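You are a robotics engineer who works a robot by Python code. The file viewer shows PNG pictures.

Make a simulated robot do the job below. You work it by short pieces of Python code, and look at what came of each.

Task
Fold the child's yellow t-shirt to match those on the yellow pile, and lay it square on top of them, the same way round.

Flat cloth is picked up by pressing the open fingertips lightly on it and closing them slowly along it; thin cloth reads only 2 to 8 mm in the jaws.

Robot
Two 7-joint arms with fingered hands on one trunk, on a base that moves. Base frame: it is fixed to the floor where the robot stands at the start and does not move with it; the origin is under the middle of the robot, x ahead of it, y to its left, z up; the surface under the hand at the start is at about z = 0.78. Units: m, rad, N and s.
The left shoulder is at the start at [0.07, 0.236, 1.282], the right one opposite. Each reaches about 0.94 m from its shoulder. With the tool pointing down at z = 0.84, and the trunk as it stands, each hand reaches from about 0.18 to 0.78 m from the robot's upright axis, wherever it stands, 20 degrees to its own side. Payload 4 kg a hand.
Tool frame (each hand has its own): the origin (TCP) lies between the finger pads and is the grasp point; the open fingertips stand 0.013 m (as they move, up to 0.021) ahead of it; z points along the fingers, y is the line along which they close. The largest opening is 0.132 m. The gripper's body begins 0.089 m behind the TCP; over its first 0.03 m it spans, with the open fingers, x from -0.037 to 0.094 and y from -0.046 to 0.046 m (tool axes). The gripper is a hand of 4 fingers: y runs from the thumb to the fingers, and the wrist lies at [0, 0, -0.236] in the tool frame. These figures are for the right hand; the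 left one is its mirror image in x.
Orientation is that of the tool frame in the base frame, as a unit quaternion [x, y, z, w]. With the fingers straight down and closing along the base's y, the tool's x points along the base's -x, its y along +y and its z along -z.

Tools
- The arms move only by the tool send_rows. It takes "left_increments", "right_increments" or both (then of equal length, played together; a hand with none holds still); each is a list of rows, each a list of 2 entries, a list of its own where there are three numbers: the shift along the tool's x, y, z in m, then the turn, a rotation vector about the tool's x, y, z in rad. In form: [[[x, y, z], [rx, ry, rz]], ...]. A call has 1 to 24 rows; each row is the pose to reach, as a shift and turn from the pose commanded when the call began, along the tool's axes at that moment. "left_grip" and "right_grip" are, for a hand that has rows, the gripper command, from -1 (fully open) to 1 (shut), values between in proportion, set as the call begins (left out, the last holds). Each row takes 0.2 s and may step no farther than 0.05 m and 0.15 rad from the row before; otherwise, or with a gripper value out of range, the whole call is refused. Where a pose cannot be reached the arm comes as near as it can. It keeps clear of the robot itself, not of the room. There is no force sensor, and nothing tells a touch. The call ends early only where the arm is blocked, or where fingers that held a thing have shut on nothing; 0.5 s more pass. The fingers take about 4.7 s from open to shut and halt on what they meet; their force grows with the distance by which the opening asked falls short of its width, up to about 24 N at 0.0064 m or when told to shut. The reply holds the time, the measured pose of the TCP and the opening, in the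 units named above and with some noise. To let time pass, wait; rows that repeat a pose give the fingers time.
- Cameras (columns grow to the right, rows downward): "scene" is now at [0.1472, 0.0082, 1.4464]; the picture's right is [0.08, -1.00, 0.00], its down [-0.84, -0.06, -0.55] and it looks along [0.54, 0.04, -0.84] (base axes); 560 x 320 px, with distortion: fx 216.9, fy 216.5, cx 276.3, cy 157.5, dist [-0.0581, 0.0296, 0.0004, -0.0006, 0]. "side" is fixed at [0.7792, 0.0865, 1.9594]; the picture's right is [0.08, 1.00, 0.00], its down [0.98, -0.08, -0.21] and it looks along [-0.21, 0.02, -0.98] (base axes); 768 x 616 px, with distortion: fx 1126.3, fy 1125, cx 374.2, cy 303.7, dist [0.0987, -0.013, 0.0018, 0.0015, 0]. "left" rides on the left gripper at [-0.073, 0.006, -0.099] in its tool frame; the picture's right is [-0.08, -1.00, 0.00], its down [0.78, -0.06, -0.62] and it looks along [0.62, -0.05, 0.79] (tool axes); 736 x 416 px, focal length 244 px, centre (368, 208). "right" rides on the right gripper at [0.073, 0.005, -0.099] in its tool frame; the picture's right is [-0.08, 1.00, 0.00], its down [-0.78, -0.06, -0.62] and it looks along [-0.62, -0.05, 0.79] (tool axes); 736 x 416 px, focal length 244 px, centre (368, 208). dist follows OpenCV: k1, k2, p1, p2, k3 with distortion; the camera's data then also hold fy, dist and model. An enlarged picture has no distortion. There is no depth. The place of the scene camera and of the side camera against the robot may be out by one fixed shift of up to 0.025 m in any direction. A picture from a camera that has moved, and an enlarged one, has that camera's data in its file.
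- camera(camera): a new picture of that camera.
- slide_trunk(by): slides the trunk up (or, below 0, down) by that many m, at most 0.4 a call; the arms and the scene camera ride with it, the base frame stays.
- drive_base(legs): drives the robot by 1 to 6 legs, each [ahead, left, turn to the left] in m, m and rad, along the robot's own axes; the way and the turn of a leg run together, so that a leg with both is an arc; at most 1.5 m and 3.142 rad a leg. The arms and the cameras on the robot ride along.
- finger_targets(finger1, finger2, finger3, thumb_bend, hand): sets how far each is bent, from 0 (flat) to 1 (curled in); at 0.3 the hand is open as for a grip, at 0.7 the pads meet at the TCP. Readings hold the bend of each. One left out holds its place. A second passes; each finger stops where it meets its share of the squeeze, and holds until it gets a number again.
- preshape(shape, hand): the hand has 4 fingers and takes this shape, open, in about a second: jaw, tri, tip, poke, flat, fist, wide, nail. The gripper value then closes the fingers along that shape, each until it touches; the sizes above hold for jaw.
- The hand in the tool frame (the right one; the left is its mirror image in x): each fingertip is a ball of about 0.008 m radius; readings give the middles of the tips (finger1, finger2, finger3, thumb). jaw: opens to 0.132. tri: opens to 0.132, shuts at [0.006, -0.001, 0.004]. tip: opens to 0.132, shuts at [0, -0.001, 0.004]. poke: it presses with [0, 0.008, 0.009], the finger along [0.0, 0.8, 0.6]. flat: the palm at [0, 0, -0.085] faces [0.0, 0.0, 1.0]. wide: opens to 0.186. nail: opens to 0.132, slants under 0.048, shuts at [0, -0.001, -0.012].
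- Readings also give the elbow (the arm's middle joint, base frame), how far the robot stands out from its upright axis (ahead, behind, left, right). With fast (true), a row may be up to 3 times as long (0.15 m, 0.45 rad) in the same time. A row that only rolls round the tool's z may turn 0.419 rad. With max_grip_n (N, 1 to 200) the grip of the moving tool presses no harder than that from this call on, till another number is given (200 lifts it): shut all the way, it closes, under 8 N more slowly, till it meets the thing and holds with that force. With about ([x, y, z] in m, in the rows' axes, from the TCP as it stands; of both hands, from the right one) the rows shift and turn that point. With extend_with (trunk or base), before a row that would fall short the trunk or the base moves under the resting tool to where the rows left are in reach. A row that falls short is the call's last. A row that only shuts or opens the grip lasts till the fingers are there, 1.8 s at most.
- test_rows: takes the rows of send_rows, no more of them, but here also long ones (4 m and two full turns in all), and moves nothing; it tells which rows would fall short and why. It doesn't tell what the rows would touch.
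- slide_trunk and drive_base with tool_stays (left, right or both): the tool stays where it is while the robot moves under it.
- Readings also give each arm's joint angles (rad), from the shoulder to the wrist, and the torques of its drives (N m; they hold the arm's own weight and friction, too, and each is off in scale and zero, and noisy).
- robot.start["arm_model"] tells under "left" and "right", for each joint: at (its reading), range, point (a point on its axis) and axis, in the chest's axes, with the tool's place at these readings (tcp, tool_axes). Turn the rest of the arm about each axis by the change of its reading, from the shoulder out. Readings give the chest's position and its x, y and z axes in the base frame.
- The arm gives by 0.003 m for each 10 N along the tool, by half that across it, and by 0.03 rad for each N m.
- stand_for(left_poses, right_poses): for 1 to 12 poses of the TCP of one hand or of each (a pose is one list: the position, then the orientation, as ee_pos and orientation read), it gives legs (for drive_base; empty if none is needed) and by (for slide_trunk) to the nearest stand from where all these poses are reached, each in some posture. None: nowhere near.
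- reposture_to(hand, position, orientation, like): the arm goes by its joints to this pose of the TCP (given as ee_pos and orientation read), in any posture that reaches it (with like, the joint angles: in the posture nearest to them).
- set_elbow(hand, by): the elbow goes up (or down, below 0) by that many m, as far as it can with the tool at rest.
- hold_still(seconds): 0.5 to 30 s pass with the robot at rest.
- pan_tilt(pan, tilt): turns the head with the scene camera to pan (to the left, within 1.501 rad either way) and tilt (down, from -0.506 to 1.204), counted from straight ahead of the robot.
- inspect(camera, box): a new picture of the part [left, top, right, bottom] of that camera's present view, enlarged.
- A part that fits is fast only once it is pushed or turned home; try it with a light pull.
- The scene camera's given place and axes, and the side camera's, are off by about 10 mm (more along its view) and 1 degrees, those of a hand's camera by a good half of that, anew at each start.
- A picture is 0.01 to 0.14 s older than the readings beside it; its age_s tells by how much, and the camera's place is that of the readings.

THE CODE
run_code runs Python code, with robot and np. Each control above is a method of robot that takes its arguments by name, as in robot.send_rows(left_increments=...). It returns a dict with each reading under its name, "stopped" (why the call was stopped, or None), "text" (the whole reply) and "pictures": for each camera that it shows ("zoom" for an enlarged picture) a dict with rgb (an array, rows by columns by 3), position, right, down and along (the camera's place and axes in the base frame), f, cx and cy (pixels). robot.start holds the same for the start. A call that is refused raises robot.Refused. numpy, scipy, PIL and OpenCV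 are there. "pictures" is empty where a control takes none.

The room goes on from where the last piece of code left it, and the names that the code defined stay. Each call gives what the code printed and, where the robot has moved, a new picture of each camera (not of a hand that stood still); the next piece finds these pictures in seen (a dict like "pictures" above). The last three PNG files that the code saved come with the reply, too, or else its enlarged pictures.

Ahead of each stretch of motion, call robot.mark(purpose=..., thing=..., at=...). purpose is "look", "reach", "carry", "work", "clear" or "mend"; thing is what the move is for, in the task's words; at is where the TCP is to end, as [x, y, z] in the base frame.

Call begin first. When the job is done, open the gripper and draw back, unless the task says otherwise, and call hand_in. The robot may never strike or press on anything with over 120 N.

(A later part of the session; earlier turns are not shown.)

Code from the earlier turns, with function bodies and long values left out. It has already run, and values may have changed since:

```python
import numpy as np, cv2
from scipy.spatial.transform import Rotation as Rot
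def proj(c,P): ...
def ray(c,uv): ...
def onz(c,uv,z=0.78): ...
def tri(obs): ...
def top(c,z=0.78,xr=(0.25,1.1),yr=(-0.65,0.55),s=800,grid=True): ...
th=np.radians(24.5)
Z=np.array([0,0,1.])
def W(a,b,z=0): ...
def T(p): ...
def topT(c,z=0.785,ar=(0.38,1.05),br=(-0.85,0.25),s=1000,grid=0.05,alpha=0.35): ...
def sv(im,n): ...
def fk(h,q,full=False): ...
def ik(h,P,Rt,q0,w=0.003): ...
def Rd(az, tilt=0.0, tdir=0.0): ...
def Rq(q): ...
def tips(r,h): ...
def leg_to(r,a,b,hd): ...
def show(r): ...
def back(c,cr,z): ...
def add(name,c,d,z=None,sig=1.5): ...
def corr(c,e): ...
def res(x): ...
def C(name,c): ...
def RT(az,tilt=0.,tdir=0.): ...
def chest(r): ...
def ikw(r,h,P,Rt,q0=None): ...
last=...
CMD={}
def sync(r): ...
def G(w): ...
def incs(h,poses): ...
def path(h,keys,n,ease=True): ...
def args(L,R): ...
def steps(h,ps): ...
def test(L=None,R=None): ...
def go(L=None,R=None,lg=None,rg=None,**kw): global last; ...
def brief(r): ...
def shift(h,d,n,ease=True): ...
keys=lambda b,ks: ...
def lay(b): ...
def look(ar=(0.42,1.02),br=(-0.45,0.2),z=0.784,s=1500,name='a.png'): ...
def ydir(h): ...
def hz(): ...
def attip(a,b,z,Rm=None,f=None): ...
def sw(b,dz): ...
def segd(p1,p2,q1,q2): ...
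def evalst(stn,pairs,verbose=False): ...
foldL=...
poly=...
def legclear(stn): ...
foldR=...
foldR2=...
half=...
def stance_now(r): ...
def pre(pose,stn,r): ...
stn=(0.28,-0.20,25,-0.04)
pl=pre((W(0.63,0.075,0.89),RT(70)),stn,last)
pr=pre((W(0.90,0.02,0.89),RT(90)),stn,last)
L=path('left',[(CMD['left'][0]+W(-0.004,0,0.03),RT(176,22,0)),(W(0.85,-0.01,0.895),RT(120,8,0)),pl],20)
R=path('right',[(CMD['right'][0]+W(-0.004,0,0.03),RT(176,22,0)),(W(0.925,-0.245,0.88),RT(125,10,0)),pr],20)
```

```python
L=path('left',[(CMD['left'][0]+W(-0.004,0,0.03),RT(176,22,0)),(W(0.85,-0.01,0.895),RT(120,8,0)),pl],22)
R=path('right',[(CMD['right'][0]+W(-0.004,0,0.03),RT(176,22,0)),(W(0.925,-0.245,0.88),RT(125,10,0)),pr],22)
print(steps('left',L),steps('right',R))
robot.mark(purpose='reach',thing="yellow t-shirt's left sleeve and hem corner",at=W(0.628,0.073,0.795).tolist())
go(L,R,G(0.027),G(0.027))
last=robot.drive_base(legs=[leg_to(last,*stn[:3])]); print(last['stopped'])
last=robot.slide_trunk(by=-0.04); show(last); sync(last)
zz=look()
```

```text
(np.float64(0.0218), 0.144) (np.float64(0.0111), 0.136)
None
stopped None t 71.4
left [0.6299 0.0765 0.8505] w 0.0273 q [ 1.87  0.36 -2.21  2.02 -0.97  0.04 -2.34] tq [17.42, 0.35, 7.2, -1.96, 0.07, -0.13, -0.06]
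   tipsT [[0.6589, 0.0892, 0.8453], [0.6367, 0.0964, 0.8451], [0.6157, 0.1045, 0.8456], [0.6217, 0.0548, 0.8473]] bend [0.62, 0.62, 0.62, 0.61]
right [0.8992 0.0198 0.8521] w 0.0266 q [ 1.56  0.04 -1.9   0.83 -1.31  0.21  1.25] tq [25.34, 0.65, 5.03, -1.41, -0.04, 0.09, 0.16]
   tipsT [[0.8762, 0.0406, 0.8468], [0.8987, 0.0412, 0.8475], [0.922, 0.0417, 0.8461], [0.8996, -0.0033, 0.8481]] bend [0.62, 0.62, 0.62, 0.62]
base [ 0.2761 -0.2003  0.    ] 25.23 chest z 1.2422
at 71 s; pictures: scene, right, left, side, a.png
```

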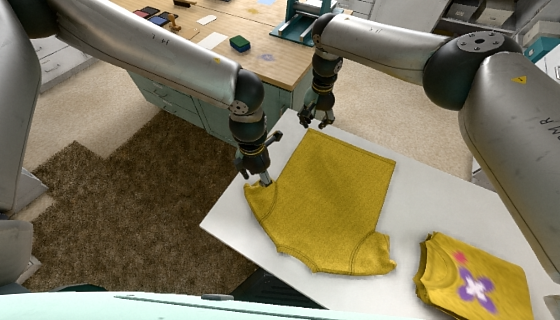

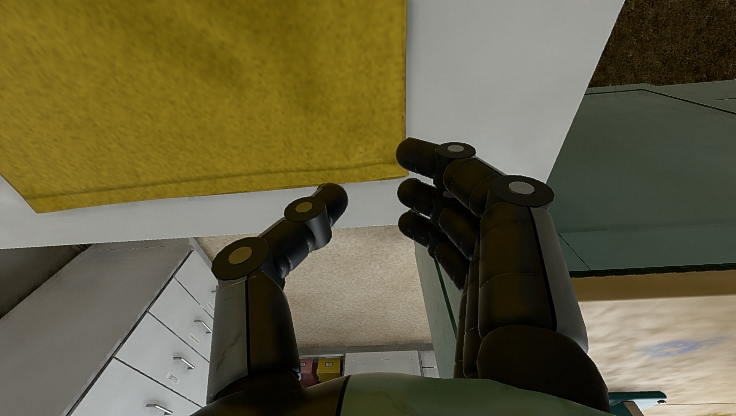

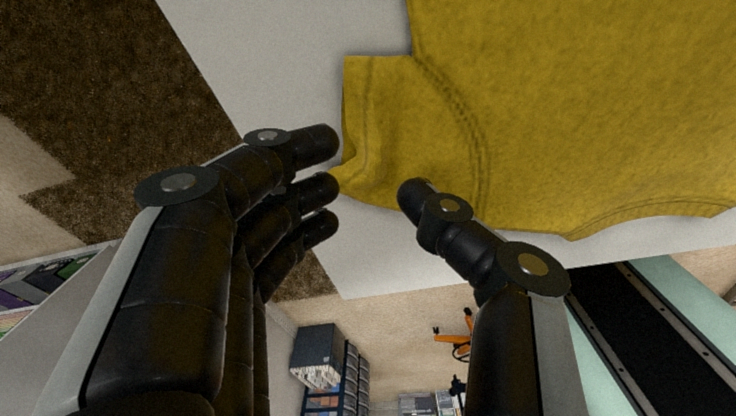

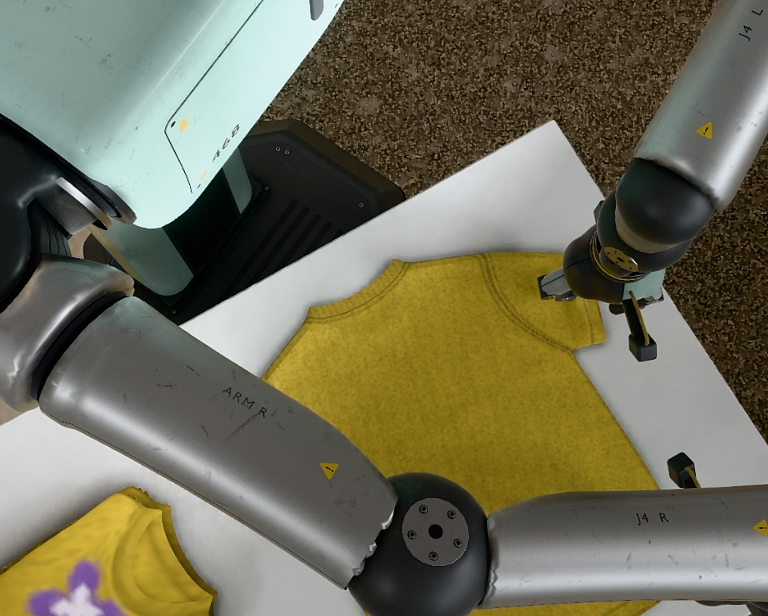

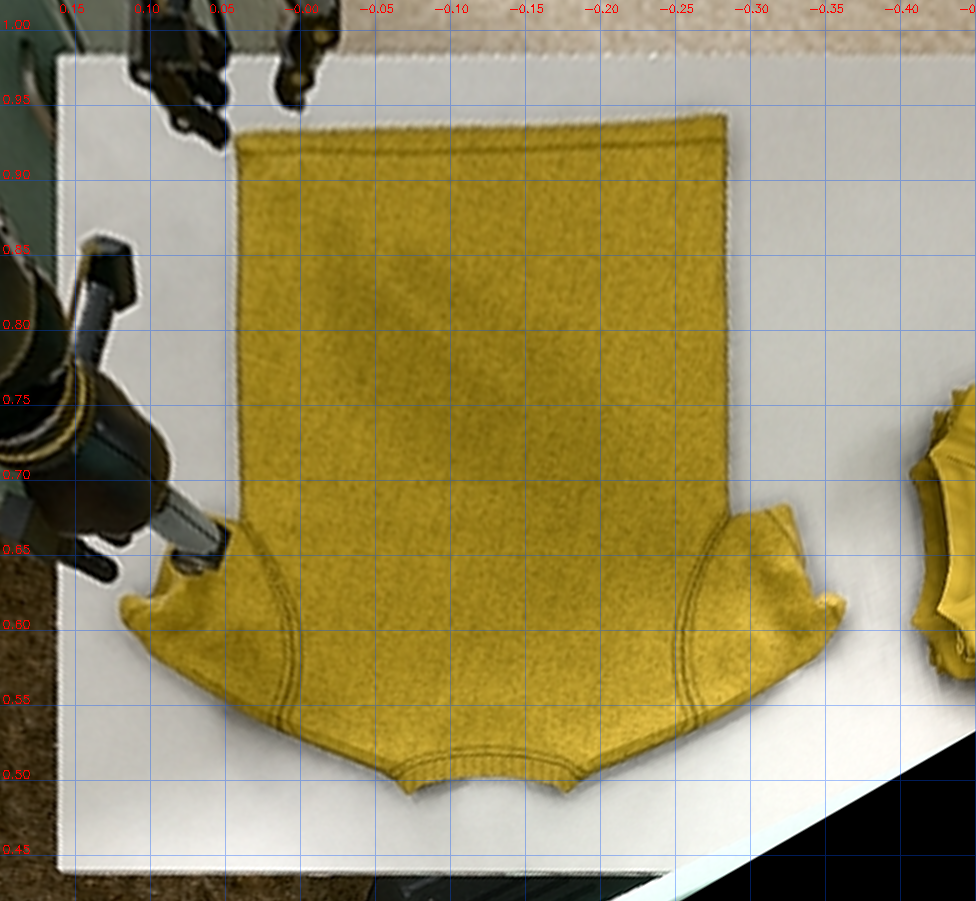

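```python
for h,uvs in [('left',[(344,56),(411,54),(342,140)]),('right',[(408,177),(407,10)])]:
    print(h,[T(onz(C(h,seen[h]),uv,0.784)).round(3) for uv in uvs])
L=path('left',[(W(0.631,0.067,0.797),RT(71))],6)+[(W(0.631,0.067,0.7935),RT(71))]
R=path('right',[(W(0.904,0.016,0.797),RT(90))],6)+[(W(0.904,0.016,0.794),RT(90))]
go(L,R); brief(last)
```

```text
left [array([0.681, 0.079, 0.784]), array([0.672, 0.042, 0.784]), array([0.634, 0.095, 0.784])]
right [array([0.929, 0.047, 0.784]), array([0.823, 0.044, 0.784])]
left [0.6309 0.0667 0.7963] w 0.0273 tq [15.35, -0.22, 4.43, -0.11, -0.06, 0.05, 0.01] tips [[-0.0229, 0.0219, 0.0051], [0.0005, 0.0211, 0.0053], [0.0237, 0.0205, 0.005], [0.0003, -0.0231, 0.0033]]
right [0.9053 0.0166 0.7974] w 0.0269 tq [20.74, 0.35, 2.86, -1.65, 0.11, 0.17, 0.01] tips [[0.023, 0.0207, 0.0053], [-0.0001, 0.0207, 0.0049], [-0.0232, 0.0206, 0.0051], [-0.0005, -0.0231, 0.004]]
at 73 s; pictures: scene, right, left, side
```

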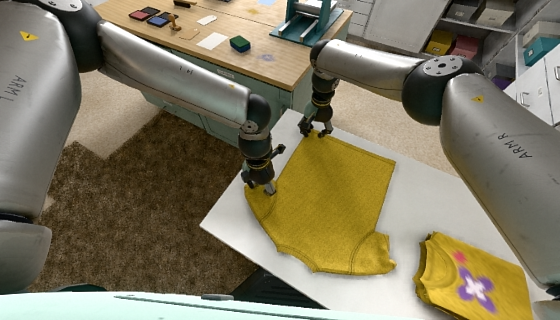

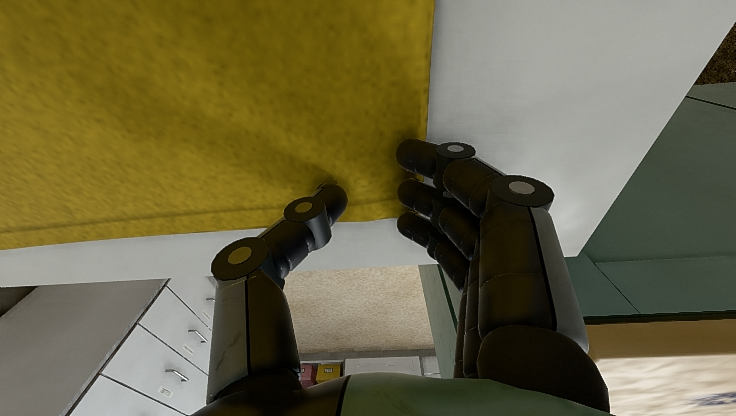

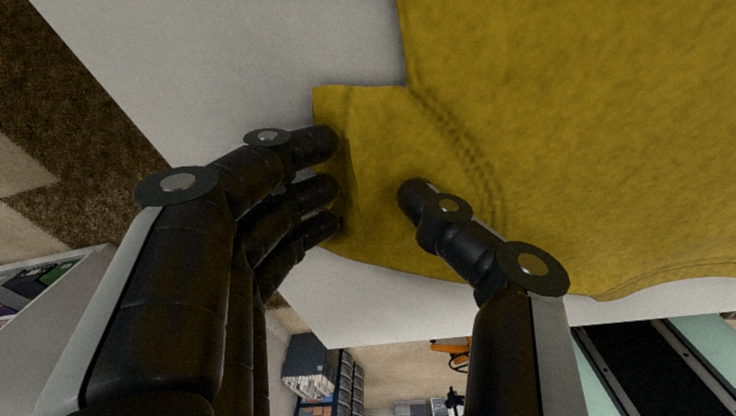

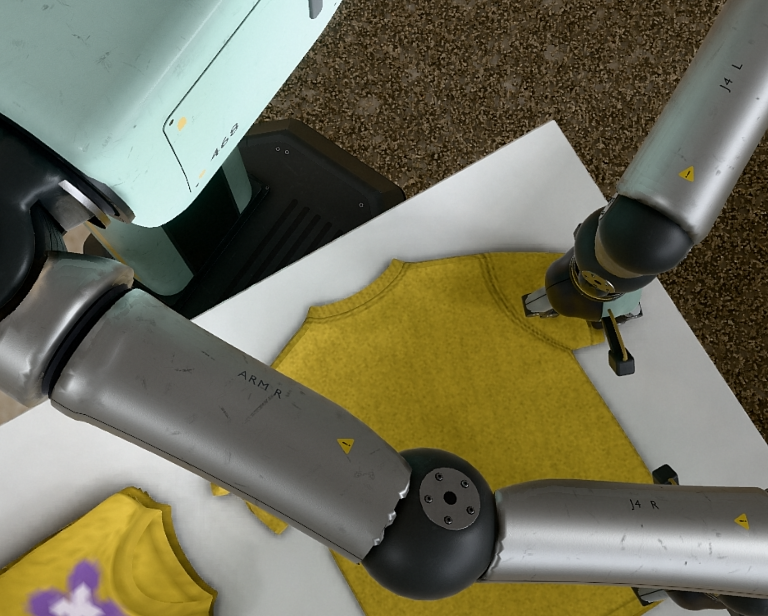

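```python
go(shift('left',-0.013*ydir('left')+0.0005*Z,5,False),shift('right',-0.013*ydir('right')+0.001*Z,5,False),1,1,max_grip_n=10); brief(last); print(last['clock'])
hz(); zz=look()
```

```text
left [0.6277 0.0545 0.7968] w 0.0 tq [15.42, 0.2, 6.35, -0.38, 0.39, 0.27, 0.08] tips [[-0.0224, 0.0049, 0.0054], [-0.0001, 0.0078, 0.0063], [0.0232, 0.0063, 0.0047], [0.0, -0.0113, 0.0036]]
right [0.9048 0.0049 0.7981] w 0.0 tq [21.25, 1.03, 2.95, -0.67, -0.54, 0.22, 0.14] tips [[0.0232, 0.0083, 0.0065], [0.0001, 0.009, 0.0064], [-0.0229, 0.0077, 0.0055], [0.0004, -0.0107, 0.0039]]
74.6
at 75 s; pictures: scene, right, left, side, hands.png, a.png
```

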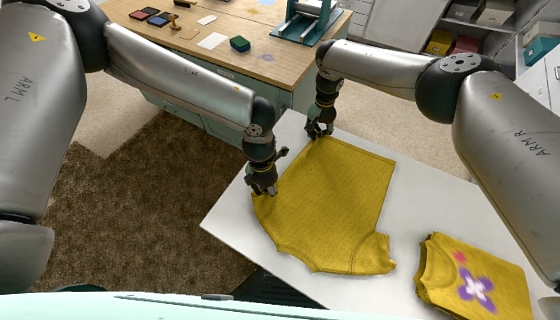

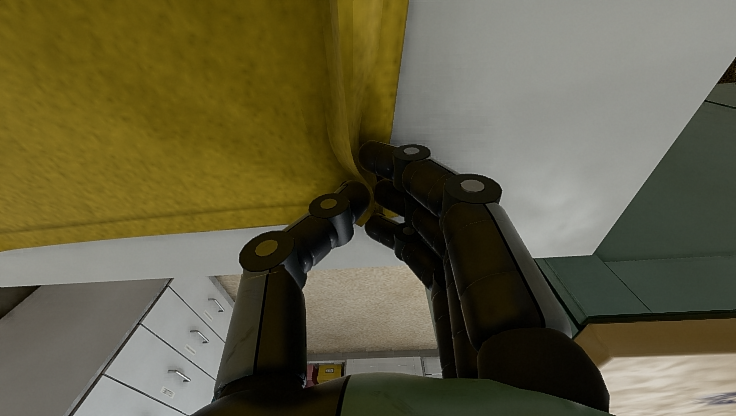

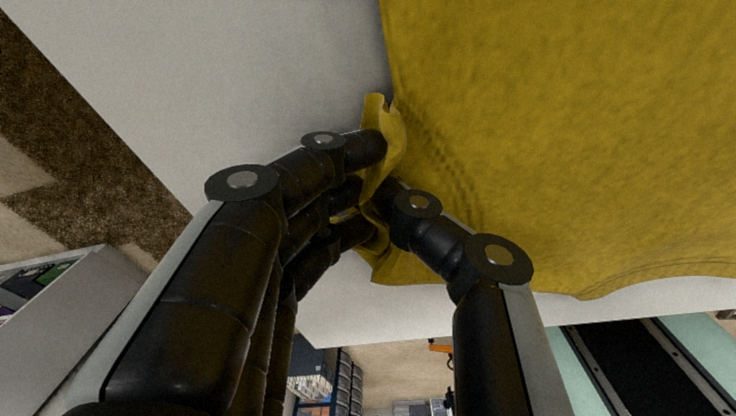

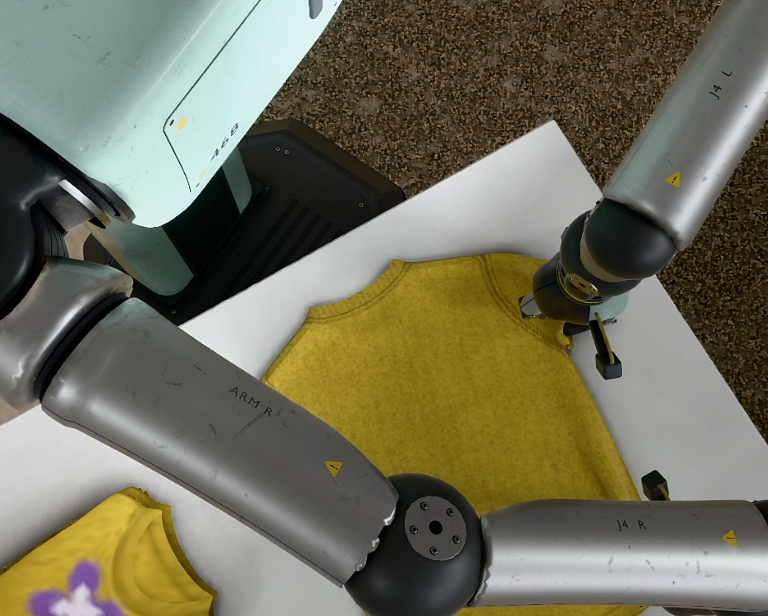

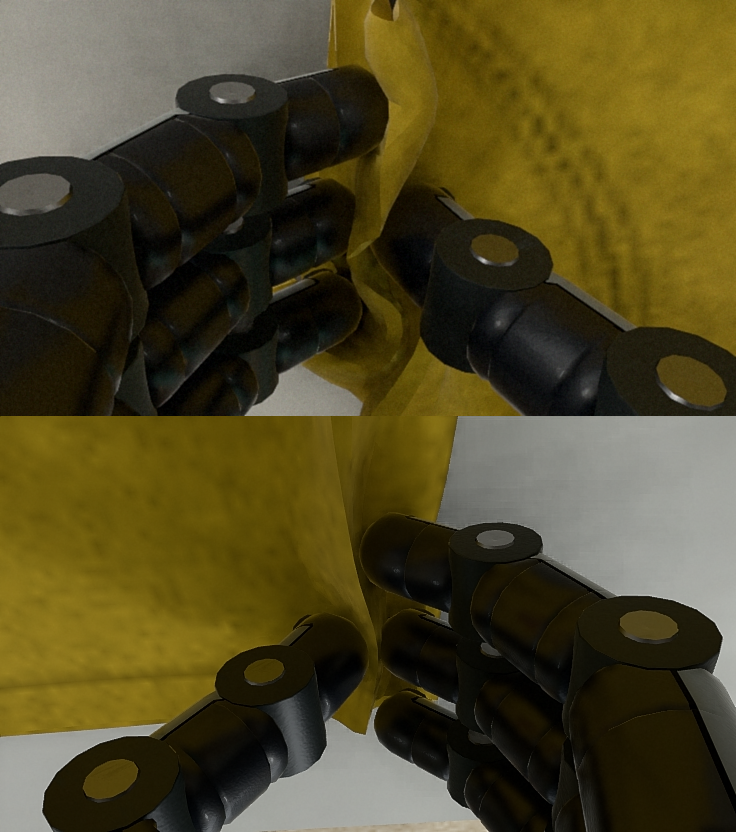

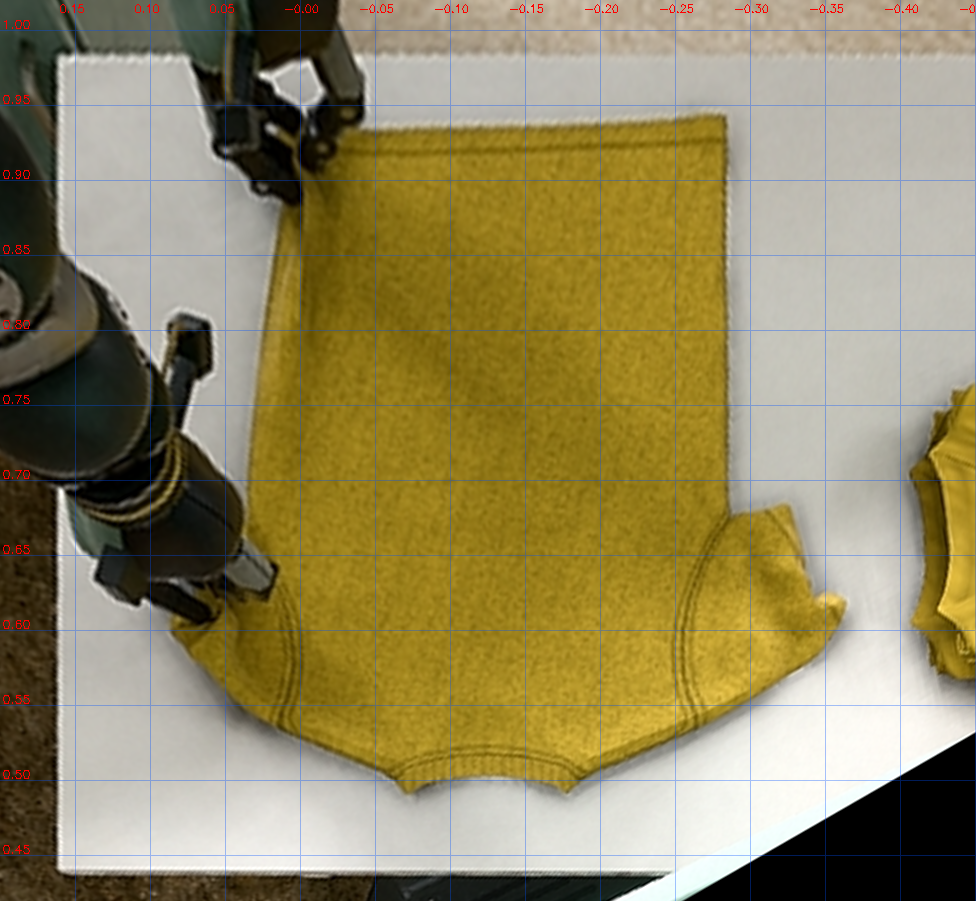

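```python
def arc(h,a1,b1,z1,zp,az0,az1,n,p=1.0):
    a0,b0,z0=T(CMD[h][0]); out=[]
    for i in range(1,n+1):
        u=i/n; u=0.6*u+0.4*(0.5-0.5*np.cos(np.pi*u)); f=np.pi*u; s=0.5-0.5*np.cos(f); s=0.75*s+0.25*u
        zb=z0+(z1-z0)*s
        out.append((W(a0+(a1-a0)*s,b0+(b1-b0)*s,zb+(zp-(z0+z1)/2)*np.sin(f)**p),RT(az0+(az1-az0)*s)))
    return out
L=arc('left',0.628,-0.120,0.805,0.872,71,109,16); R=arc('right',0.904,-0.068,0.804,0.829,90,90,16)
r=test(L,R)
robot.mark(purpose='work',thing="yellow t-shirt (fold the left side in)",at=L[-1][0].tolist())
if 'every row is in reach' in r['text']:
    go(L,R); brief(last); zz=look()
```

```text
left max step (np.float64(0.0192), 0.072)
right max step (np.float64(0.0079), 0.0)
every row is in reach
left fingertips at the last pose, as now bent (base frame): [[0.639, 0.167, 0.801], [0.616, 0.158, 0.799], [0.605, 0.136, 0.801], [0.628, 0.145, 0.801]]
right fingertips at the last pose, as now bent (base frame): [[0.83, 0.305, 0.799], [0.848, 0.322, 0.797], [0.873, 0.323, 0.8], [0.855, 0.306, 0.799]]
left [ 0.6289 -0.1207  0.805 ] w 0.0 tq [15.35, 1.19, 7.24, -0.44, 0.04, 0.02, -0.07] tips [[-0.0232, -0.0028, 0.0034], [0.0002, 0.01, 0.007], [0.0227, -0.0015, 0.0028], [0.0002, -0.0074, 0.003]]
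right [ 0.9042 -0.0692  0.8041] w 0.0 tq [24.46, 0.95, 5.19, -0.56, -0.24, -0.17, 0.13] tips [[0.0231, -0.0013, 0.0039], [0.0004, 0.0095, 0.0066], [-0.0238, -0.0022, 0.0025], [-0.0005, -0.0077, 0.0055]]
at 80 s; pictures: scene, right, left, side, a.png
```

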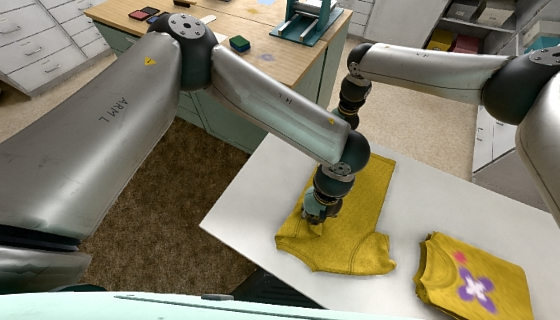

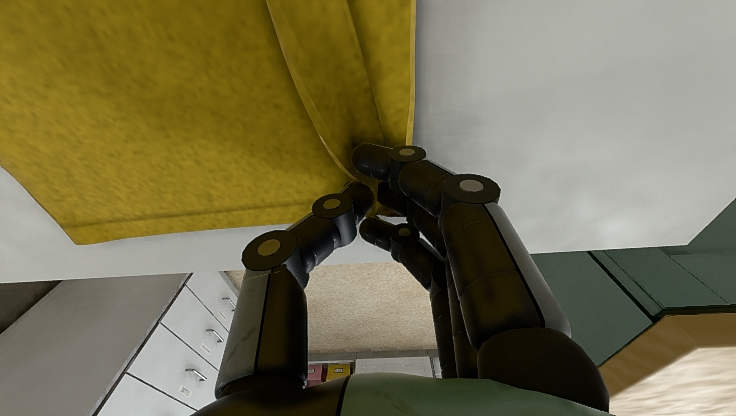

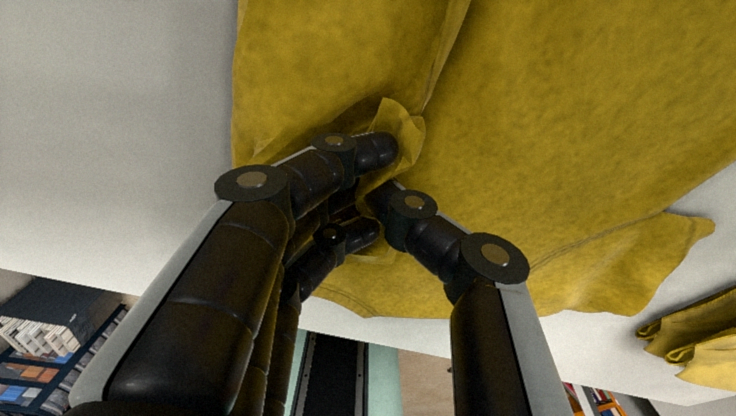

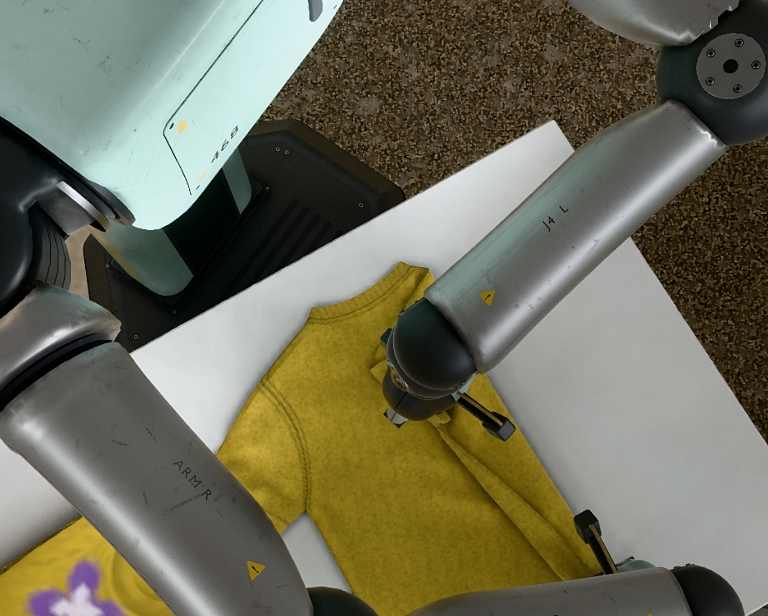

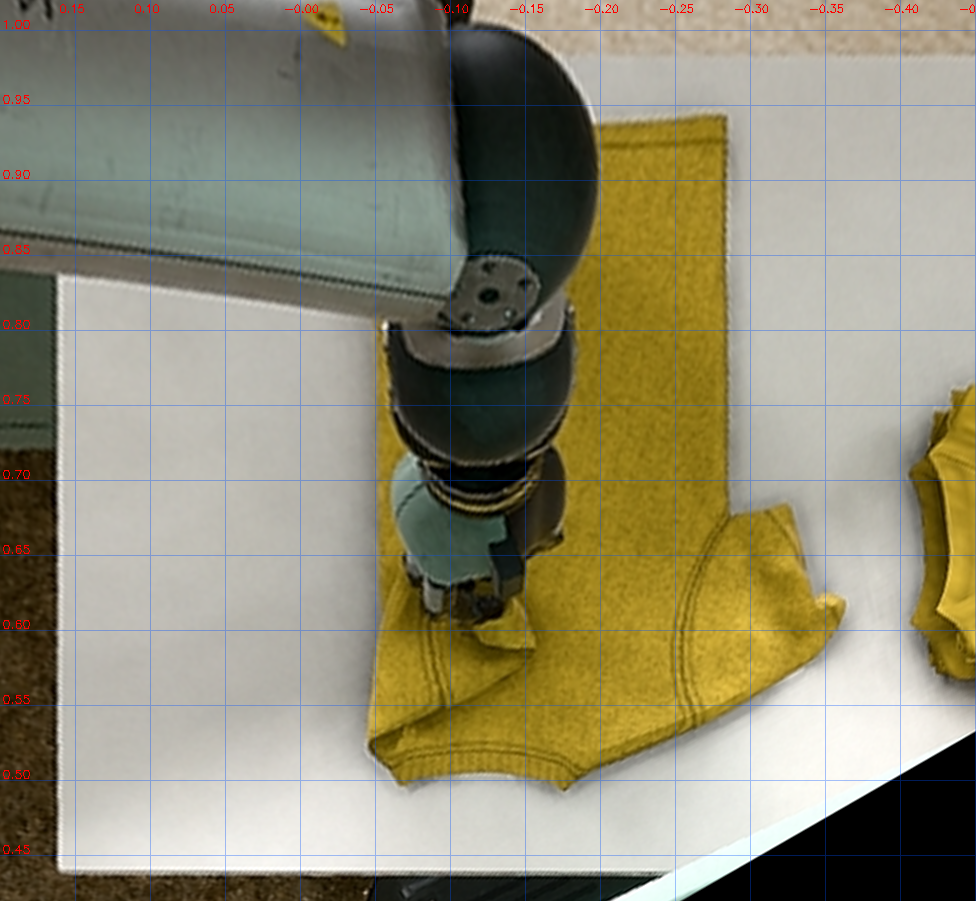

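```python
def looks(name='b.png',z=0.787,ar=(0.42,1.02),br=(-0.45,0.2),s=1500):
    sd=C('side',robot.camera(camera='side')['pictures']['side']); sv(topT(sd,z=z,ar=ar,br=br,s=s),name); return sd
sd=looks(ar=(0.45,0.97),br=(-0.35,0.1),s=1800)
sv(topT(C('right',seen['right']),z=0.787,ar=(0.75,0.97),br=(-0.32,0.05),s=2500),'a.png')
sv(robot.inspect(camera='right',box=[250,0,480,240])['pictures']['zoom']['rgb'],'c.png')
```

```text
at 80 s; pictures: b.png, a.png, c.png
```

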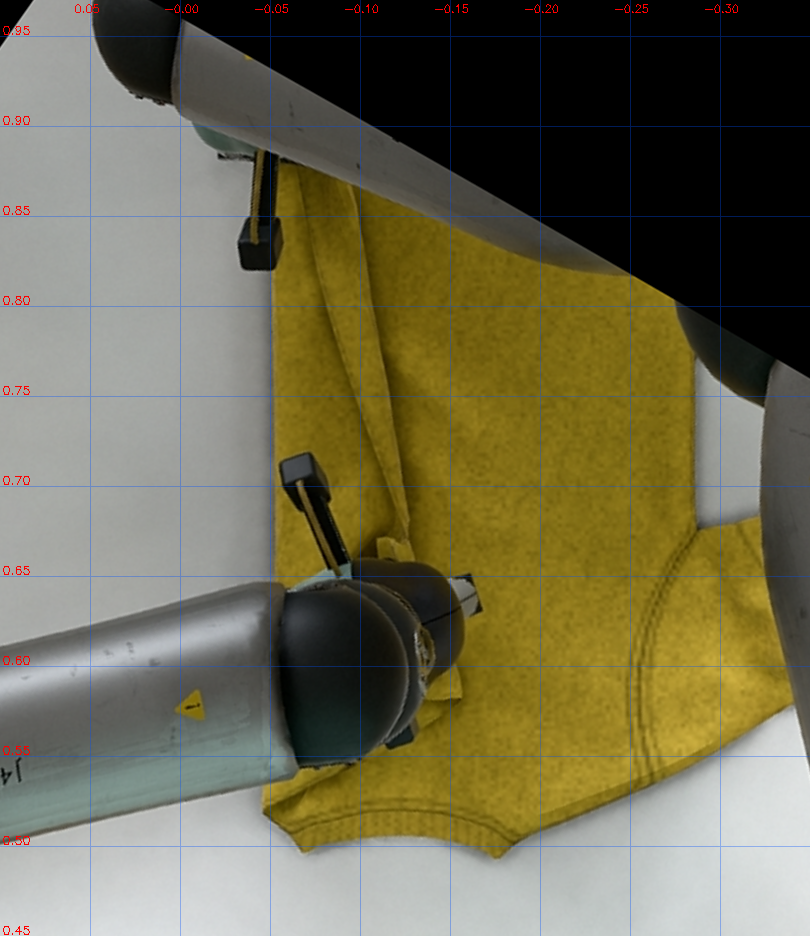

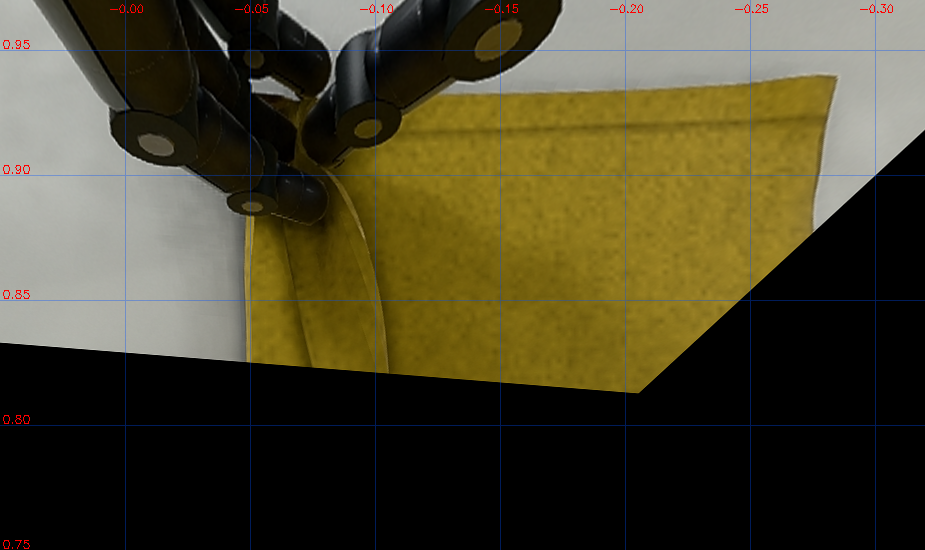

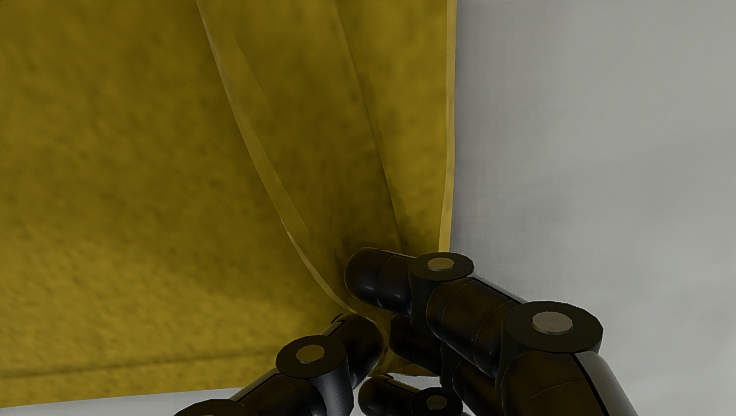

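```python
go(shift('left',W(0,0.016,-0.002),4),shift('right',W(0,0.016,-0.002),4))
sd=C('side',robot.camera(camera='side')['pictures']['side']); sv(topT(sd,z=0.787,ar=(0.45,0.97),br=(-0.35,0.1),s=1800),'c.png')
def ftip(w): return np.array([0,w/2+0.008,0.005])
def stroke_pose(a,b,z,az,tilt=20,w=0.05): return attip(a,b,z,RT(az,tilt,az+180),ftip(w))
L=path('left',[stroke_pose(0.620,-0.085,0.806,109)],8); R=path('right',[stroke_pose(0.904,-0.036,0.805,90)],8)
r=test(L,R)
if 'every row is in reach' in r['text']:
    go(L,R,G(0.05),G(0.05)); show(last); sd=looks(ar=(0.45,0.97),br=(-0.35,0.1),s=1800)
```

```text
left max step (np.float64(0.0033), 0.055)
right max step (np.float64(0.0037), 0.055)
every row is in reach
left fingertips at the last pose, as now bent (base frame): [[0.64, 0.172, 0.82], [0.615, 0.164, 0.812], [0.605, 0.141, 0.819], [0.626, 0.153, 0.821]]
right fingertips at the last pose, as now bent (base frame): [[0.83, 0.305, 0.817], [0.848, 0.322, 0.81], [0.872, 0.324, 0.819], [0.854, 0.308, 0.819]]
stopped None t 83.6
left [ 0.63   -0.1118  0.8219] w 0.05 q [ 1.56  0.24 -1.99  2.03 -0.84 -0.21 -1.57] tq [17.55, 0.33, 7.93, 0.15, 0.65, -0.04, 0.03]
   tipsT [[0.6421, -0.0759, 0.8062], [0.6209, -0.0843, 0.8061], [0.5984, -0.0913, 0.8059], [0.6409, -0.1442, 0.8301]] bend [0.55, 0.55, 0.55, 0.55]
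right [ 0.9045 -0.0645  0.8194] w 0.05 q [ 1.53 -0.18 -2.38  0.57 -1.41  0.52  1.18] tq [26.75, 0.9, 2.32, -4.06, -0.83, -0.19, 0.11]
   tipsT [[0.8818, -0.0348, 0.8041], [0.9043, -0.0351, 0.8027], [0.9272, -0.0361, 0.8032], [0.9039, -0.099, 0.8268]] bend [0.55, 0.55, 0.55, 0.55]
base [ 0.2761 -0.2003  0.    ] 25.23 chest z 1.2418
at 84 s; pictures: scene, right, left, side, c.png, b.png
```

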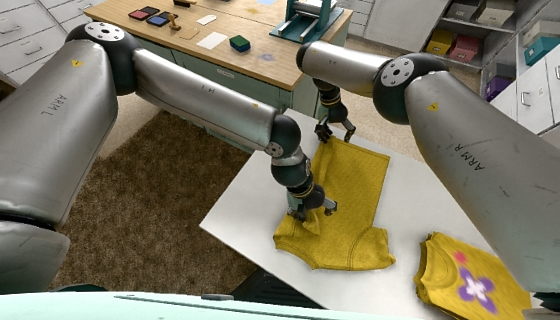

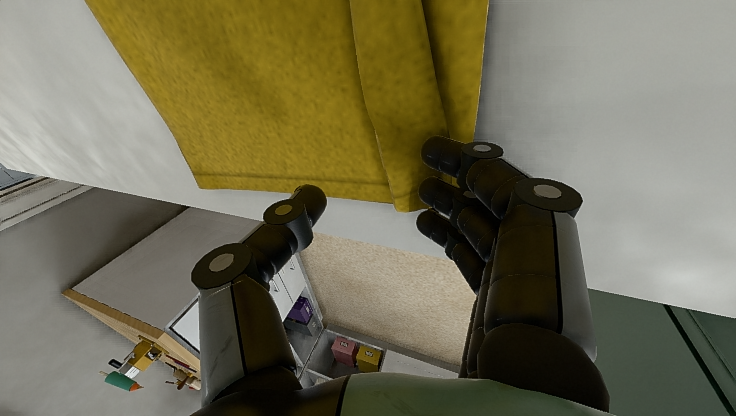

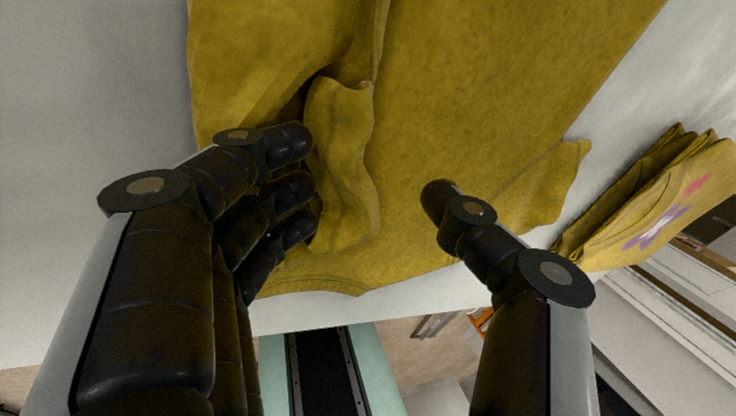

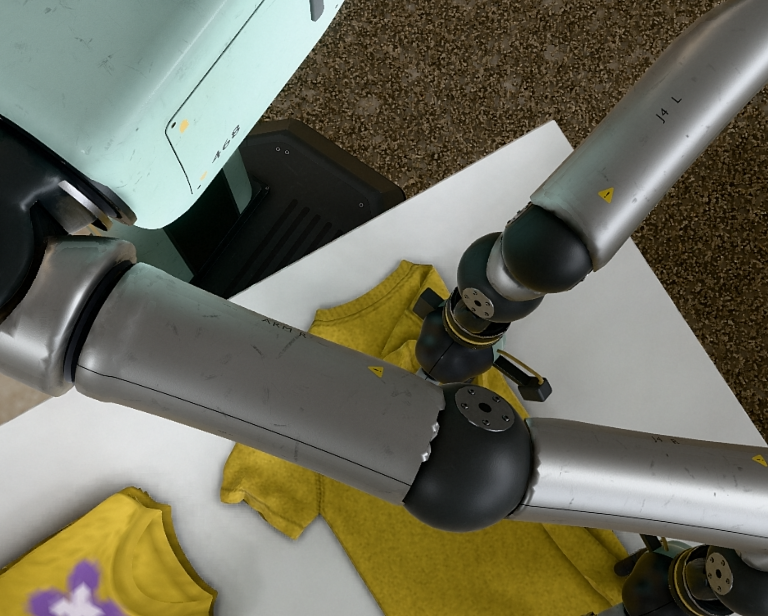

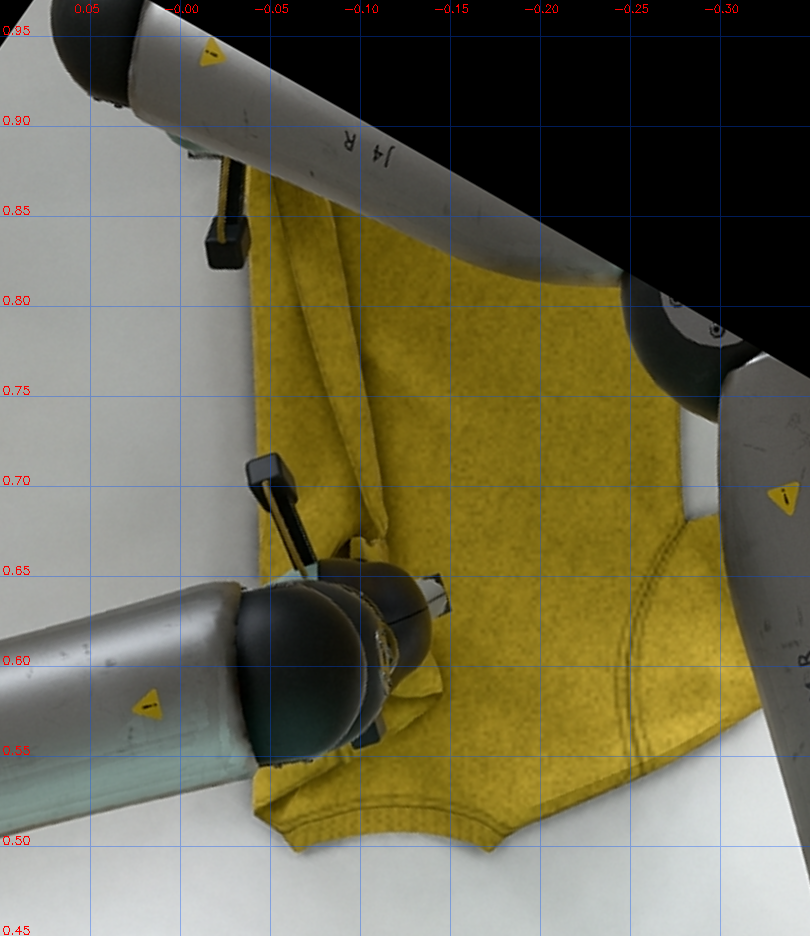

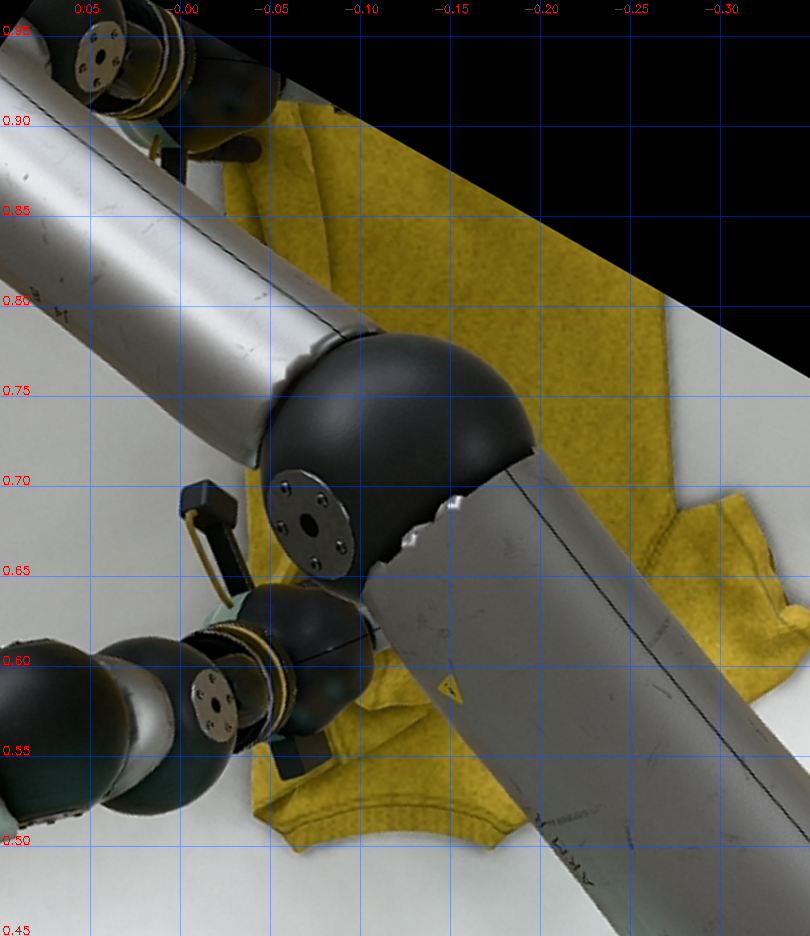

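```python
sv(robot.inspect(camera='right',box=[300,0,560,250])['pictures']['zoom']['rgb'],'a.png')
sv(robot.inspect(camera='left',box=[170,0,470,300])['pictures']['zoom']['rgb'],'b.png')
zz=look(name='c.png',z=0.787,ar=(0.45,0.97),br=(-0.38,0.1),s=1800)
```

```text
at 84 s; pictures: a.png, b.png, c.png
```

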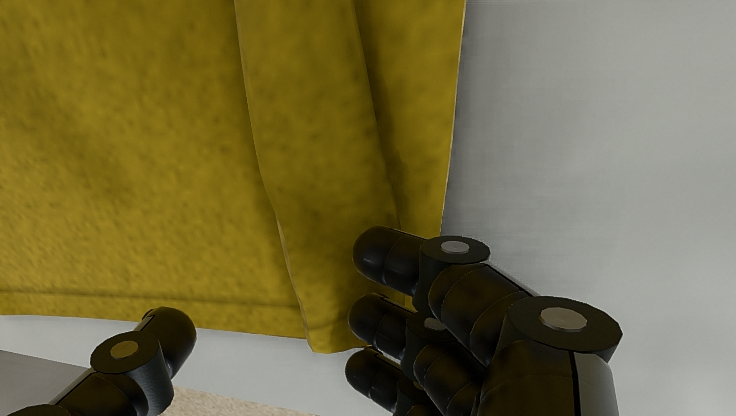

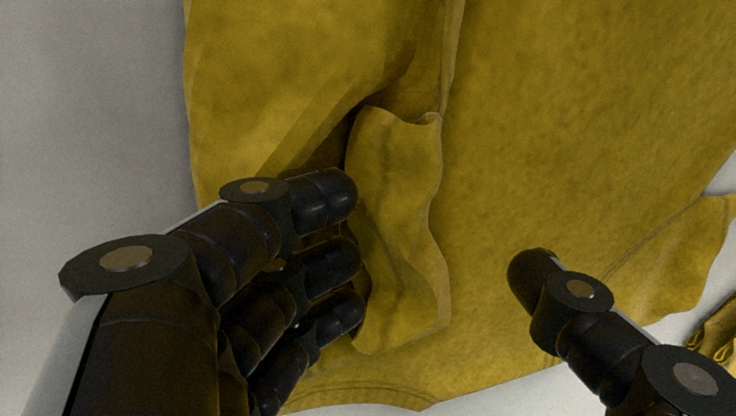

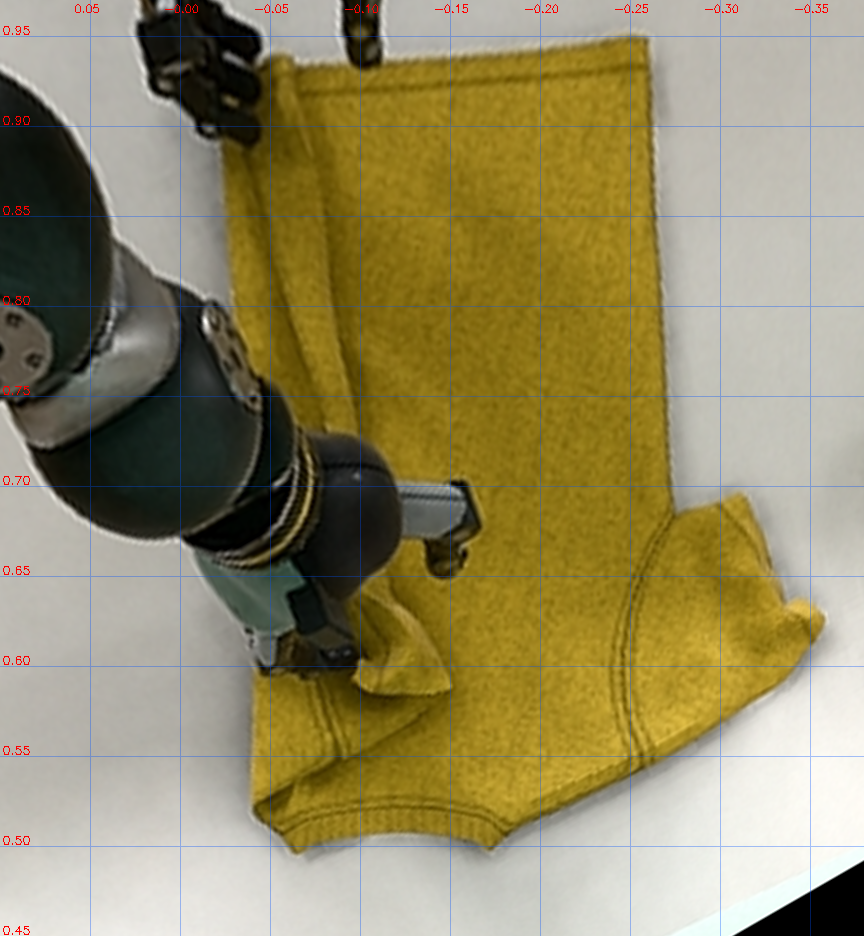

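```python
def span_pose(Pth,Pf):
    y=Pf-Pth; D=np.linalg.norm(y); y=y/D; z=-Z-y*(-Z@y); z/=np.linalg.norm(z); x=np.cross(y,z)
    return ((Pth+Pf)/2-0.0045*z+0.0008*y,np.stack([x,y,z],1)),D-0.0175
def dirT(az): return W(np.cos(np.radians(az)),np.sin(np.radians(az)))
fL=W(0.619,-0.080,0.799); uL=dirT(284); thL=fL+0.122*uL; thL[2]=0.7905
fR=W(0.893,-0.026,0.798); uR=dirT(272); thR=fR+0.118*uR; thR[2]=0.7915
pL,wL=span_pose(thL,fL); pR,wR=span_pose(thR,fR); print(wL,wR)
up=lambda p,d:(p[0]+d*Z,p[1])
L=path('left',[up(pL,0.012)],9)+[up(pL,0.005),pL]; R=path('right',[up(pR,0.012)],9)+[up(pR,0.005),pR]
r=test(L,R)
robot.mark(purpose='work',thing="yellow t-shirt (smooth the left flap's edge)",at=pL[0].tolist())
if 'every row is in reach' in r['text']:
    go(L,R,G(wL),G(wR)); show(last); print(T(pL[0]),T(pR[0]))
```

```text
0.10479574808635006 0.10067888982385986
left max step (np.float64(0.007), 0.061)
right max step (np.float64(0.007), 0.058)
every row is in reach
left fingertips at the last pose, as now bent (base frame): [[0.632, 0.177, 0.796], [0.614, 0.163, 0.796], [0.596, 0.148, 0.796], [0.656, 0.11, 0.793]]
right fingertips at the last pose, as now bent (base frame): [[0.815, 0.315, 0.795], [0.835, 0.325, 0.794], [0.856, 0.335, 0.795], [0.866, 0.264, 0.792]]
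stopped None t 86.2
left [ 0.635  -0.1385  0.8   ] w 0.1046 q [ 1.61 -0.23 -2.02  1.71 -1.18 -0.02 -1.41] tq [14.99, 0.98, 6.53, -0.88, -0.06, -0.09, -0.15]
   tipsT [[0.643, -0.074, 0.7978], [0.6207, -0.0802, 0.7995], [0.5986, -0.0855, 0.7982], [0.6501, -0.1987, 0.7917]] bend [0.39, 0.38, 0.38, 0.39]
right [ 0.8945 -0.0861  0.7992] w 0.1008 q [ 1.58  0.4  -2.03  1.32 -1.08  0.12  1.35] tq [21.82, 0.23, 5.24, -0.7, -0.21, 0.25, 0.12]
   tipsT [[0.8696, -0.0291, 0.7961], [0.8933, -0.0275, 0.7965], [0.9154, -0.0271, 0.7967], [0.8964, -0.1461, 0.7924]] bend [0.4, 0.39, 0.4, 0.4]
base [ 0.2761 -0.2002  0.    ] 25.23 chest z 1.2421
[ 0.63363983 -0.13871716  0.79929472] [ 0.89503983 -0.08441311  0.79928719]
at 86 s; pictures: scene, right, left, side
```

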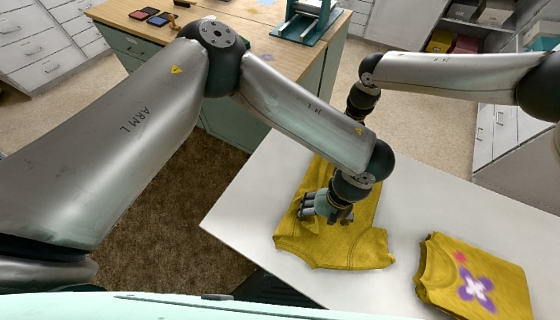

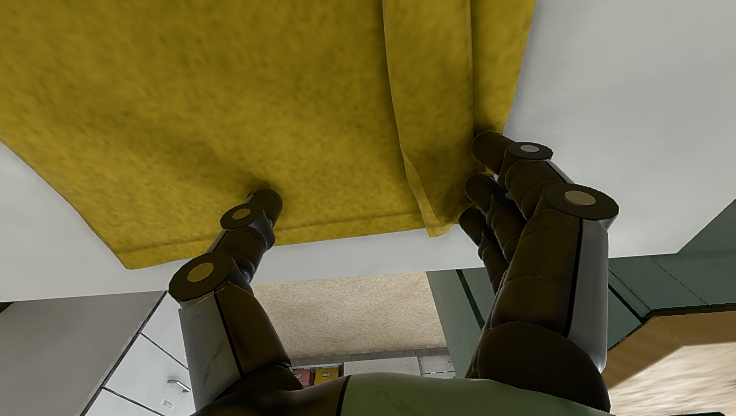

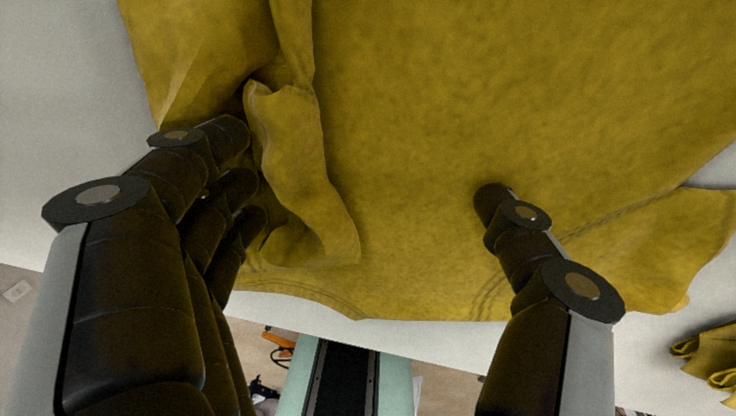

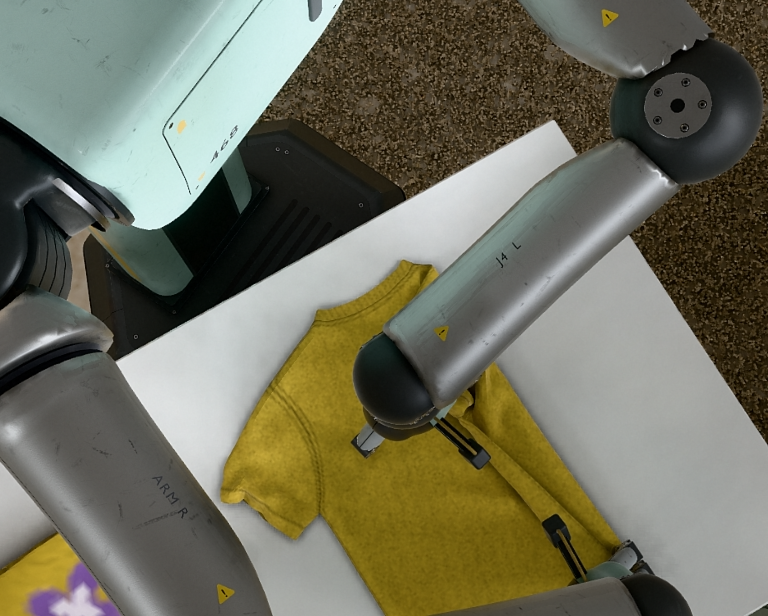

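```python
def stroke(th_,f0,u,d0,d1,n,z0,z1):
    out=[]
    for i in range(1,n+1):
        s=i/n; f=f0+u*(d0+(d1-d0)*s); f[2]=z0+(z1-z0)*s; p,w=span_pose(th_,f); out.append(p)
    return out,w
thL[2]=0.790
L,wl=stroke(thL,fL,uL,0,0.042,7,0.799,0.7975); R,wr=stroke(thR,fR,uR,0,0.042,7,0.798,0.7985)
L2,_=stroke(thL,fL,uL,0.042,0.085,7,0.797,0.795); R2,_=stroke(thR,fR,uR,0.042,0.08,7,0.798,0.796)
r=test(L+L2,R+R2)
go(L,R,G(wl),G(wr)); show(last)
```

```text
left max step (np.float64(0.0031), 0.012)
right max step (np.float64(0.003), 0.008)
every row is in reach
left fingertips at the last pose, as now bent (base frame): [[0.642, 0.165, 0.799], [0.624, 0.15, 0.8], [0.606, 0.136, 0.799], [0.699, 0.056, 0.785]]
right fingertips at the last pose, as now bent (base frame): [[0.821, 0.301, 0.798], [0.842, 0.312, 0.798], [0.863, 0.322, 0.798], [0.895, 0.206, 0.786]]
stopped None t 88.8
left [ 0.6402 -0.1599  0.7992] w 0.0462 q [ 1.6  -0.31 -2.02  1.63 -1.21  0.01 -1.4 ] tq [13.63, 0.97, 6.05, -0.43, -0.43, 0.22, -0.02]
   tipsT [[0.6566, -0.129, 0.7967], [0.6333, -0.1346, 0.7975], [0.6113, -0.1393, 0.7962], [0.6492, -0.1948, 0.7929]] bend [0.59, 0.6, 0.59, 0.53]
right [ 0.897  -0.1053  0.7992] w 0.0441 q [ 1.58  0.48 -2.02  1.38 -1.05  0.11  1.33] tq [22.17, 1.01, 5.58, -0.58, 0.24, -0.23, 0.03]
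   tipsT [[0.8735, -0.0817, 0.7966], [0.8964, -0.0782, 0.7967], [0.9192, -0.079, 0.7966], [0.8982, -0.1391, 0.7932]] bend [0.6, 0.59, 0.6, 0.55]
base [ 0.2761 -0.2003  0.    ] 25.23 chest z 1.242
at 89 s; pictures: scene, right, left, side
```

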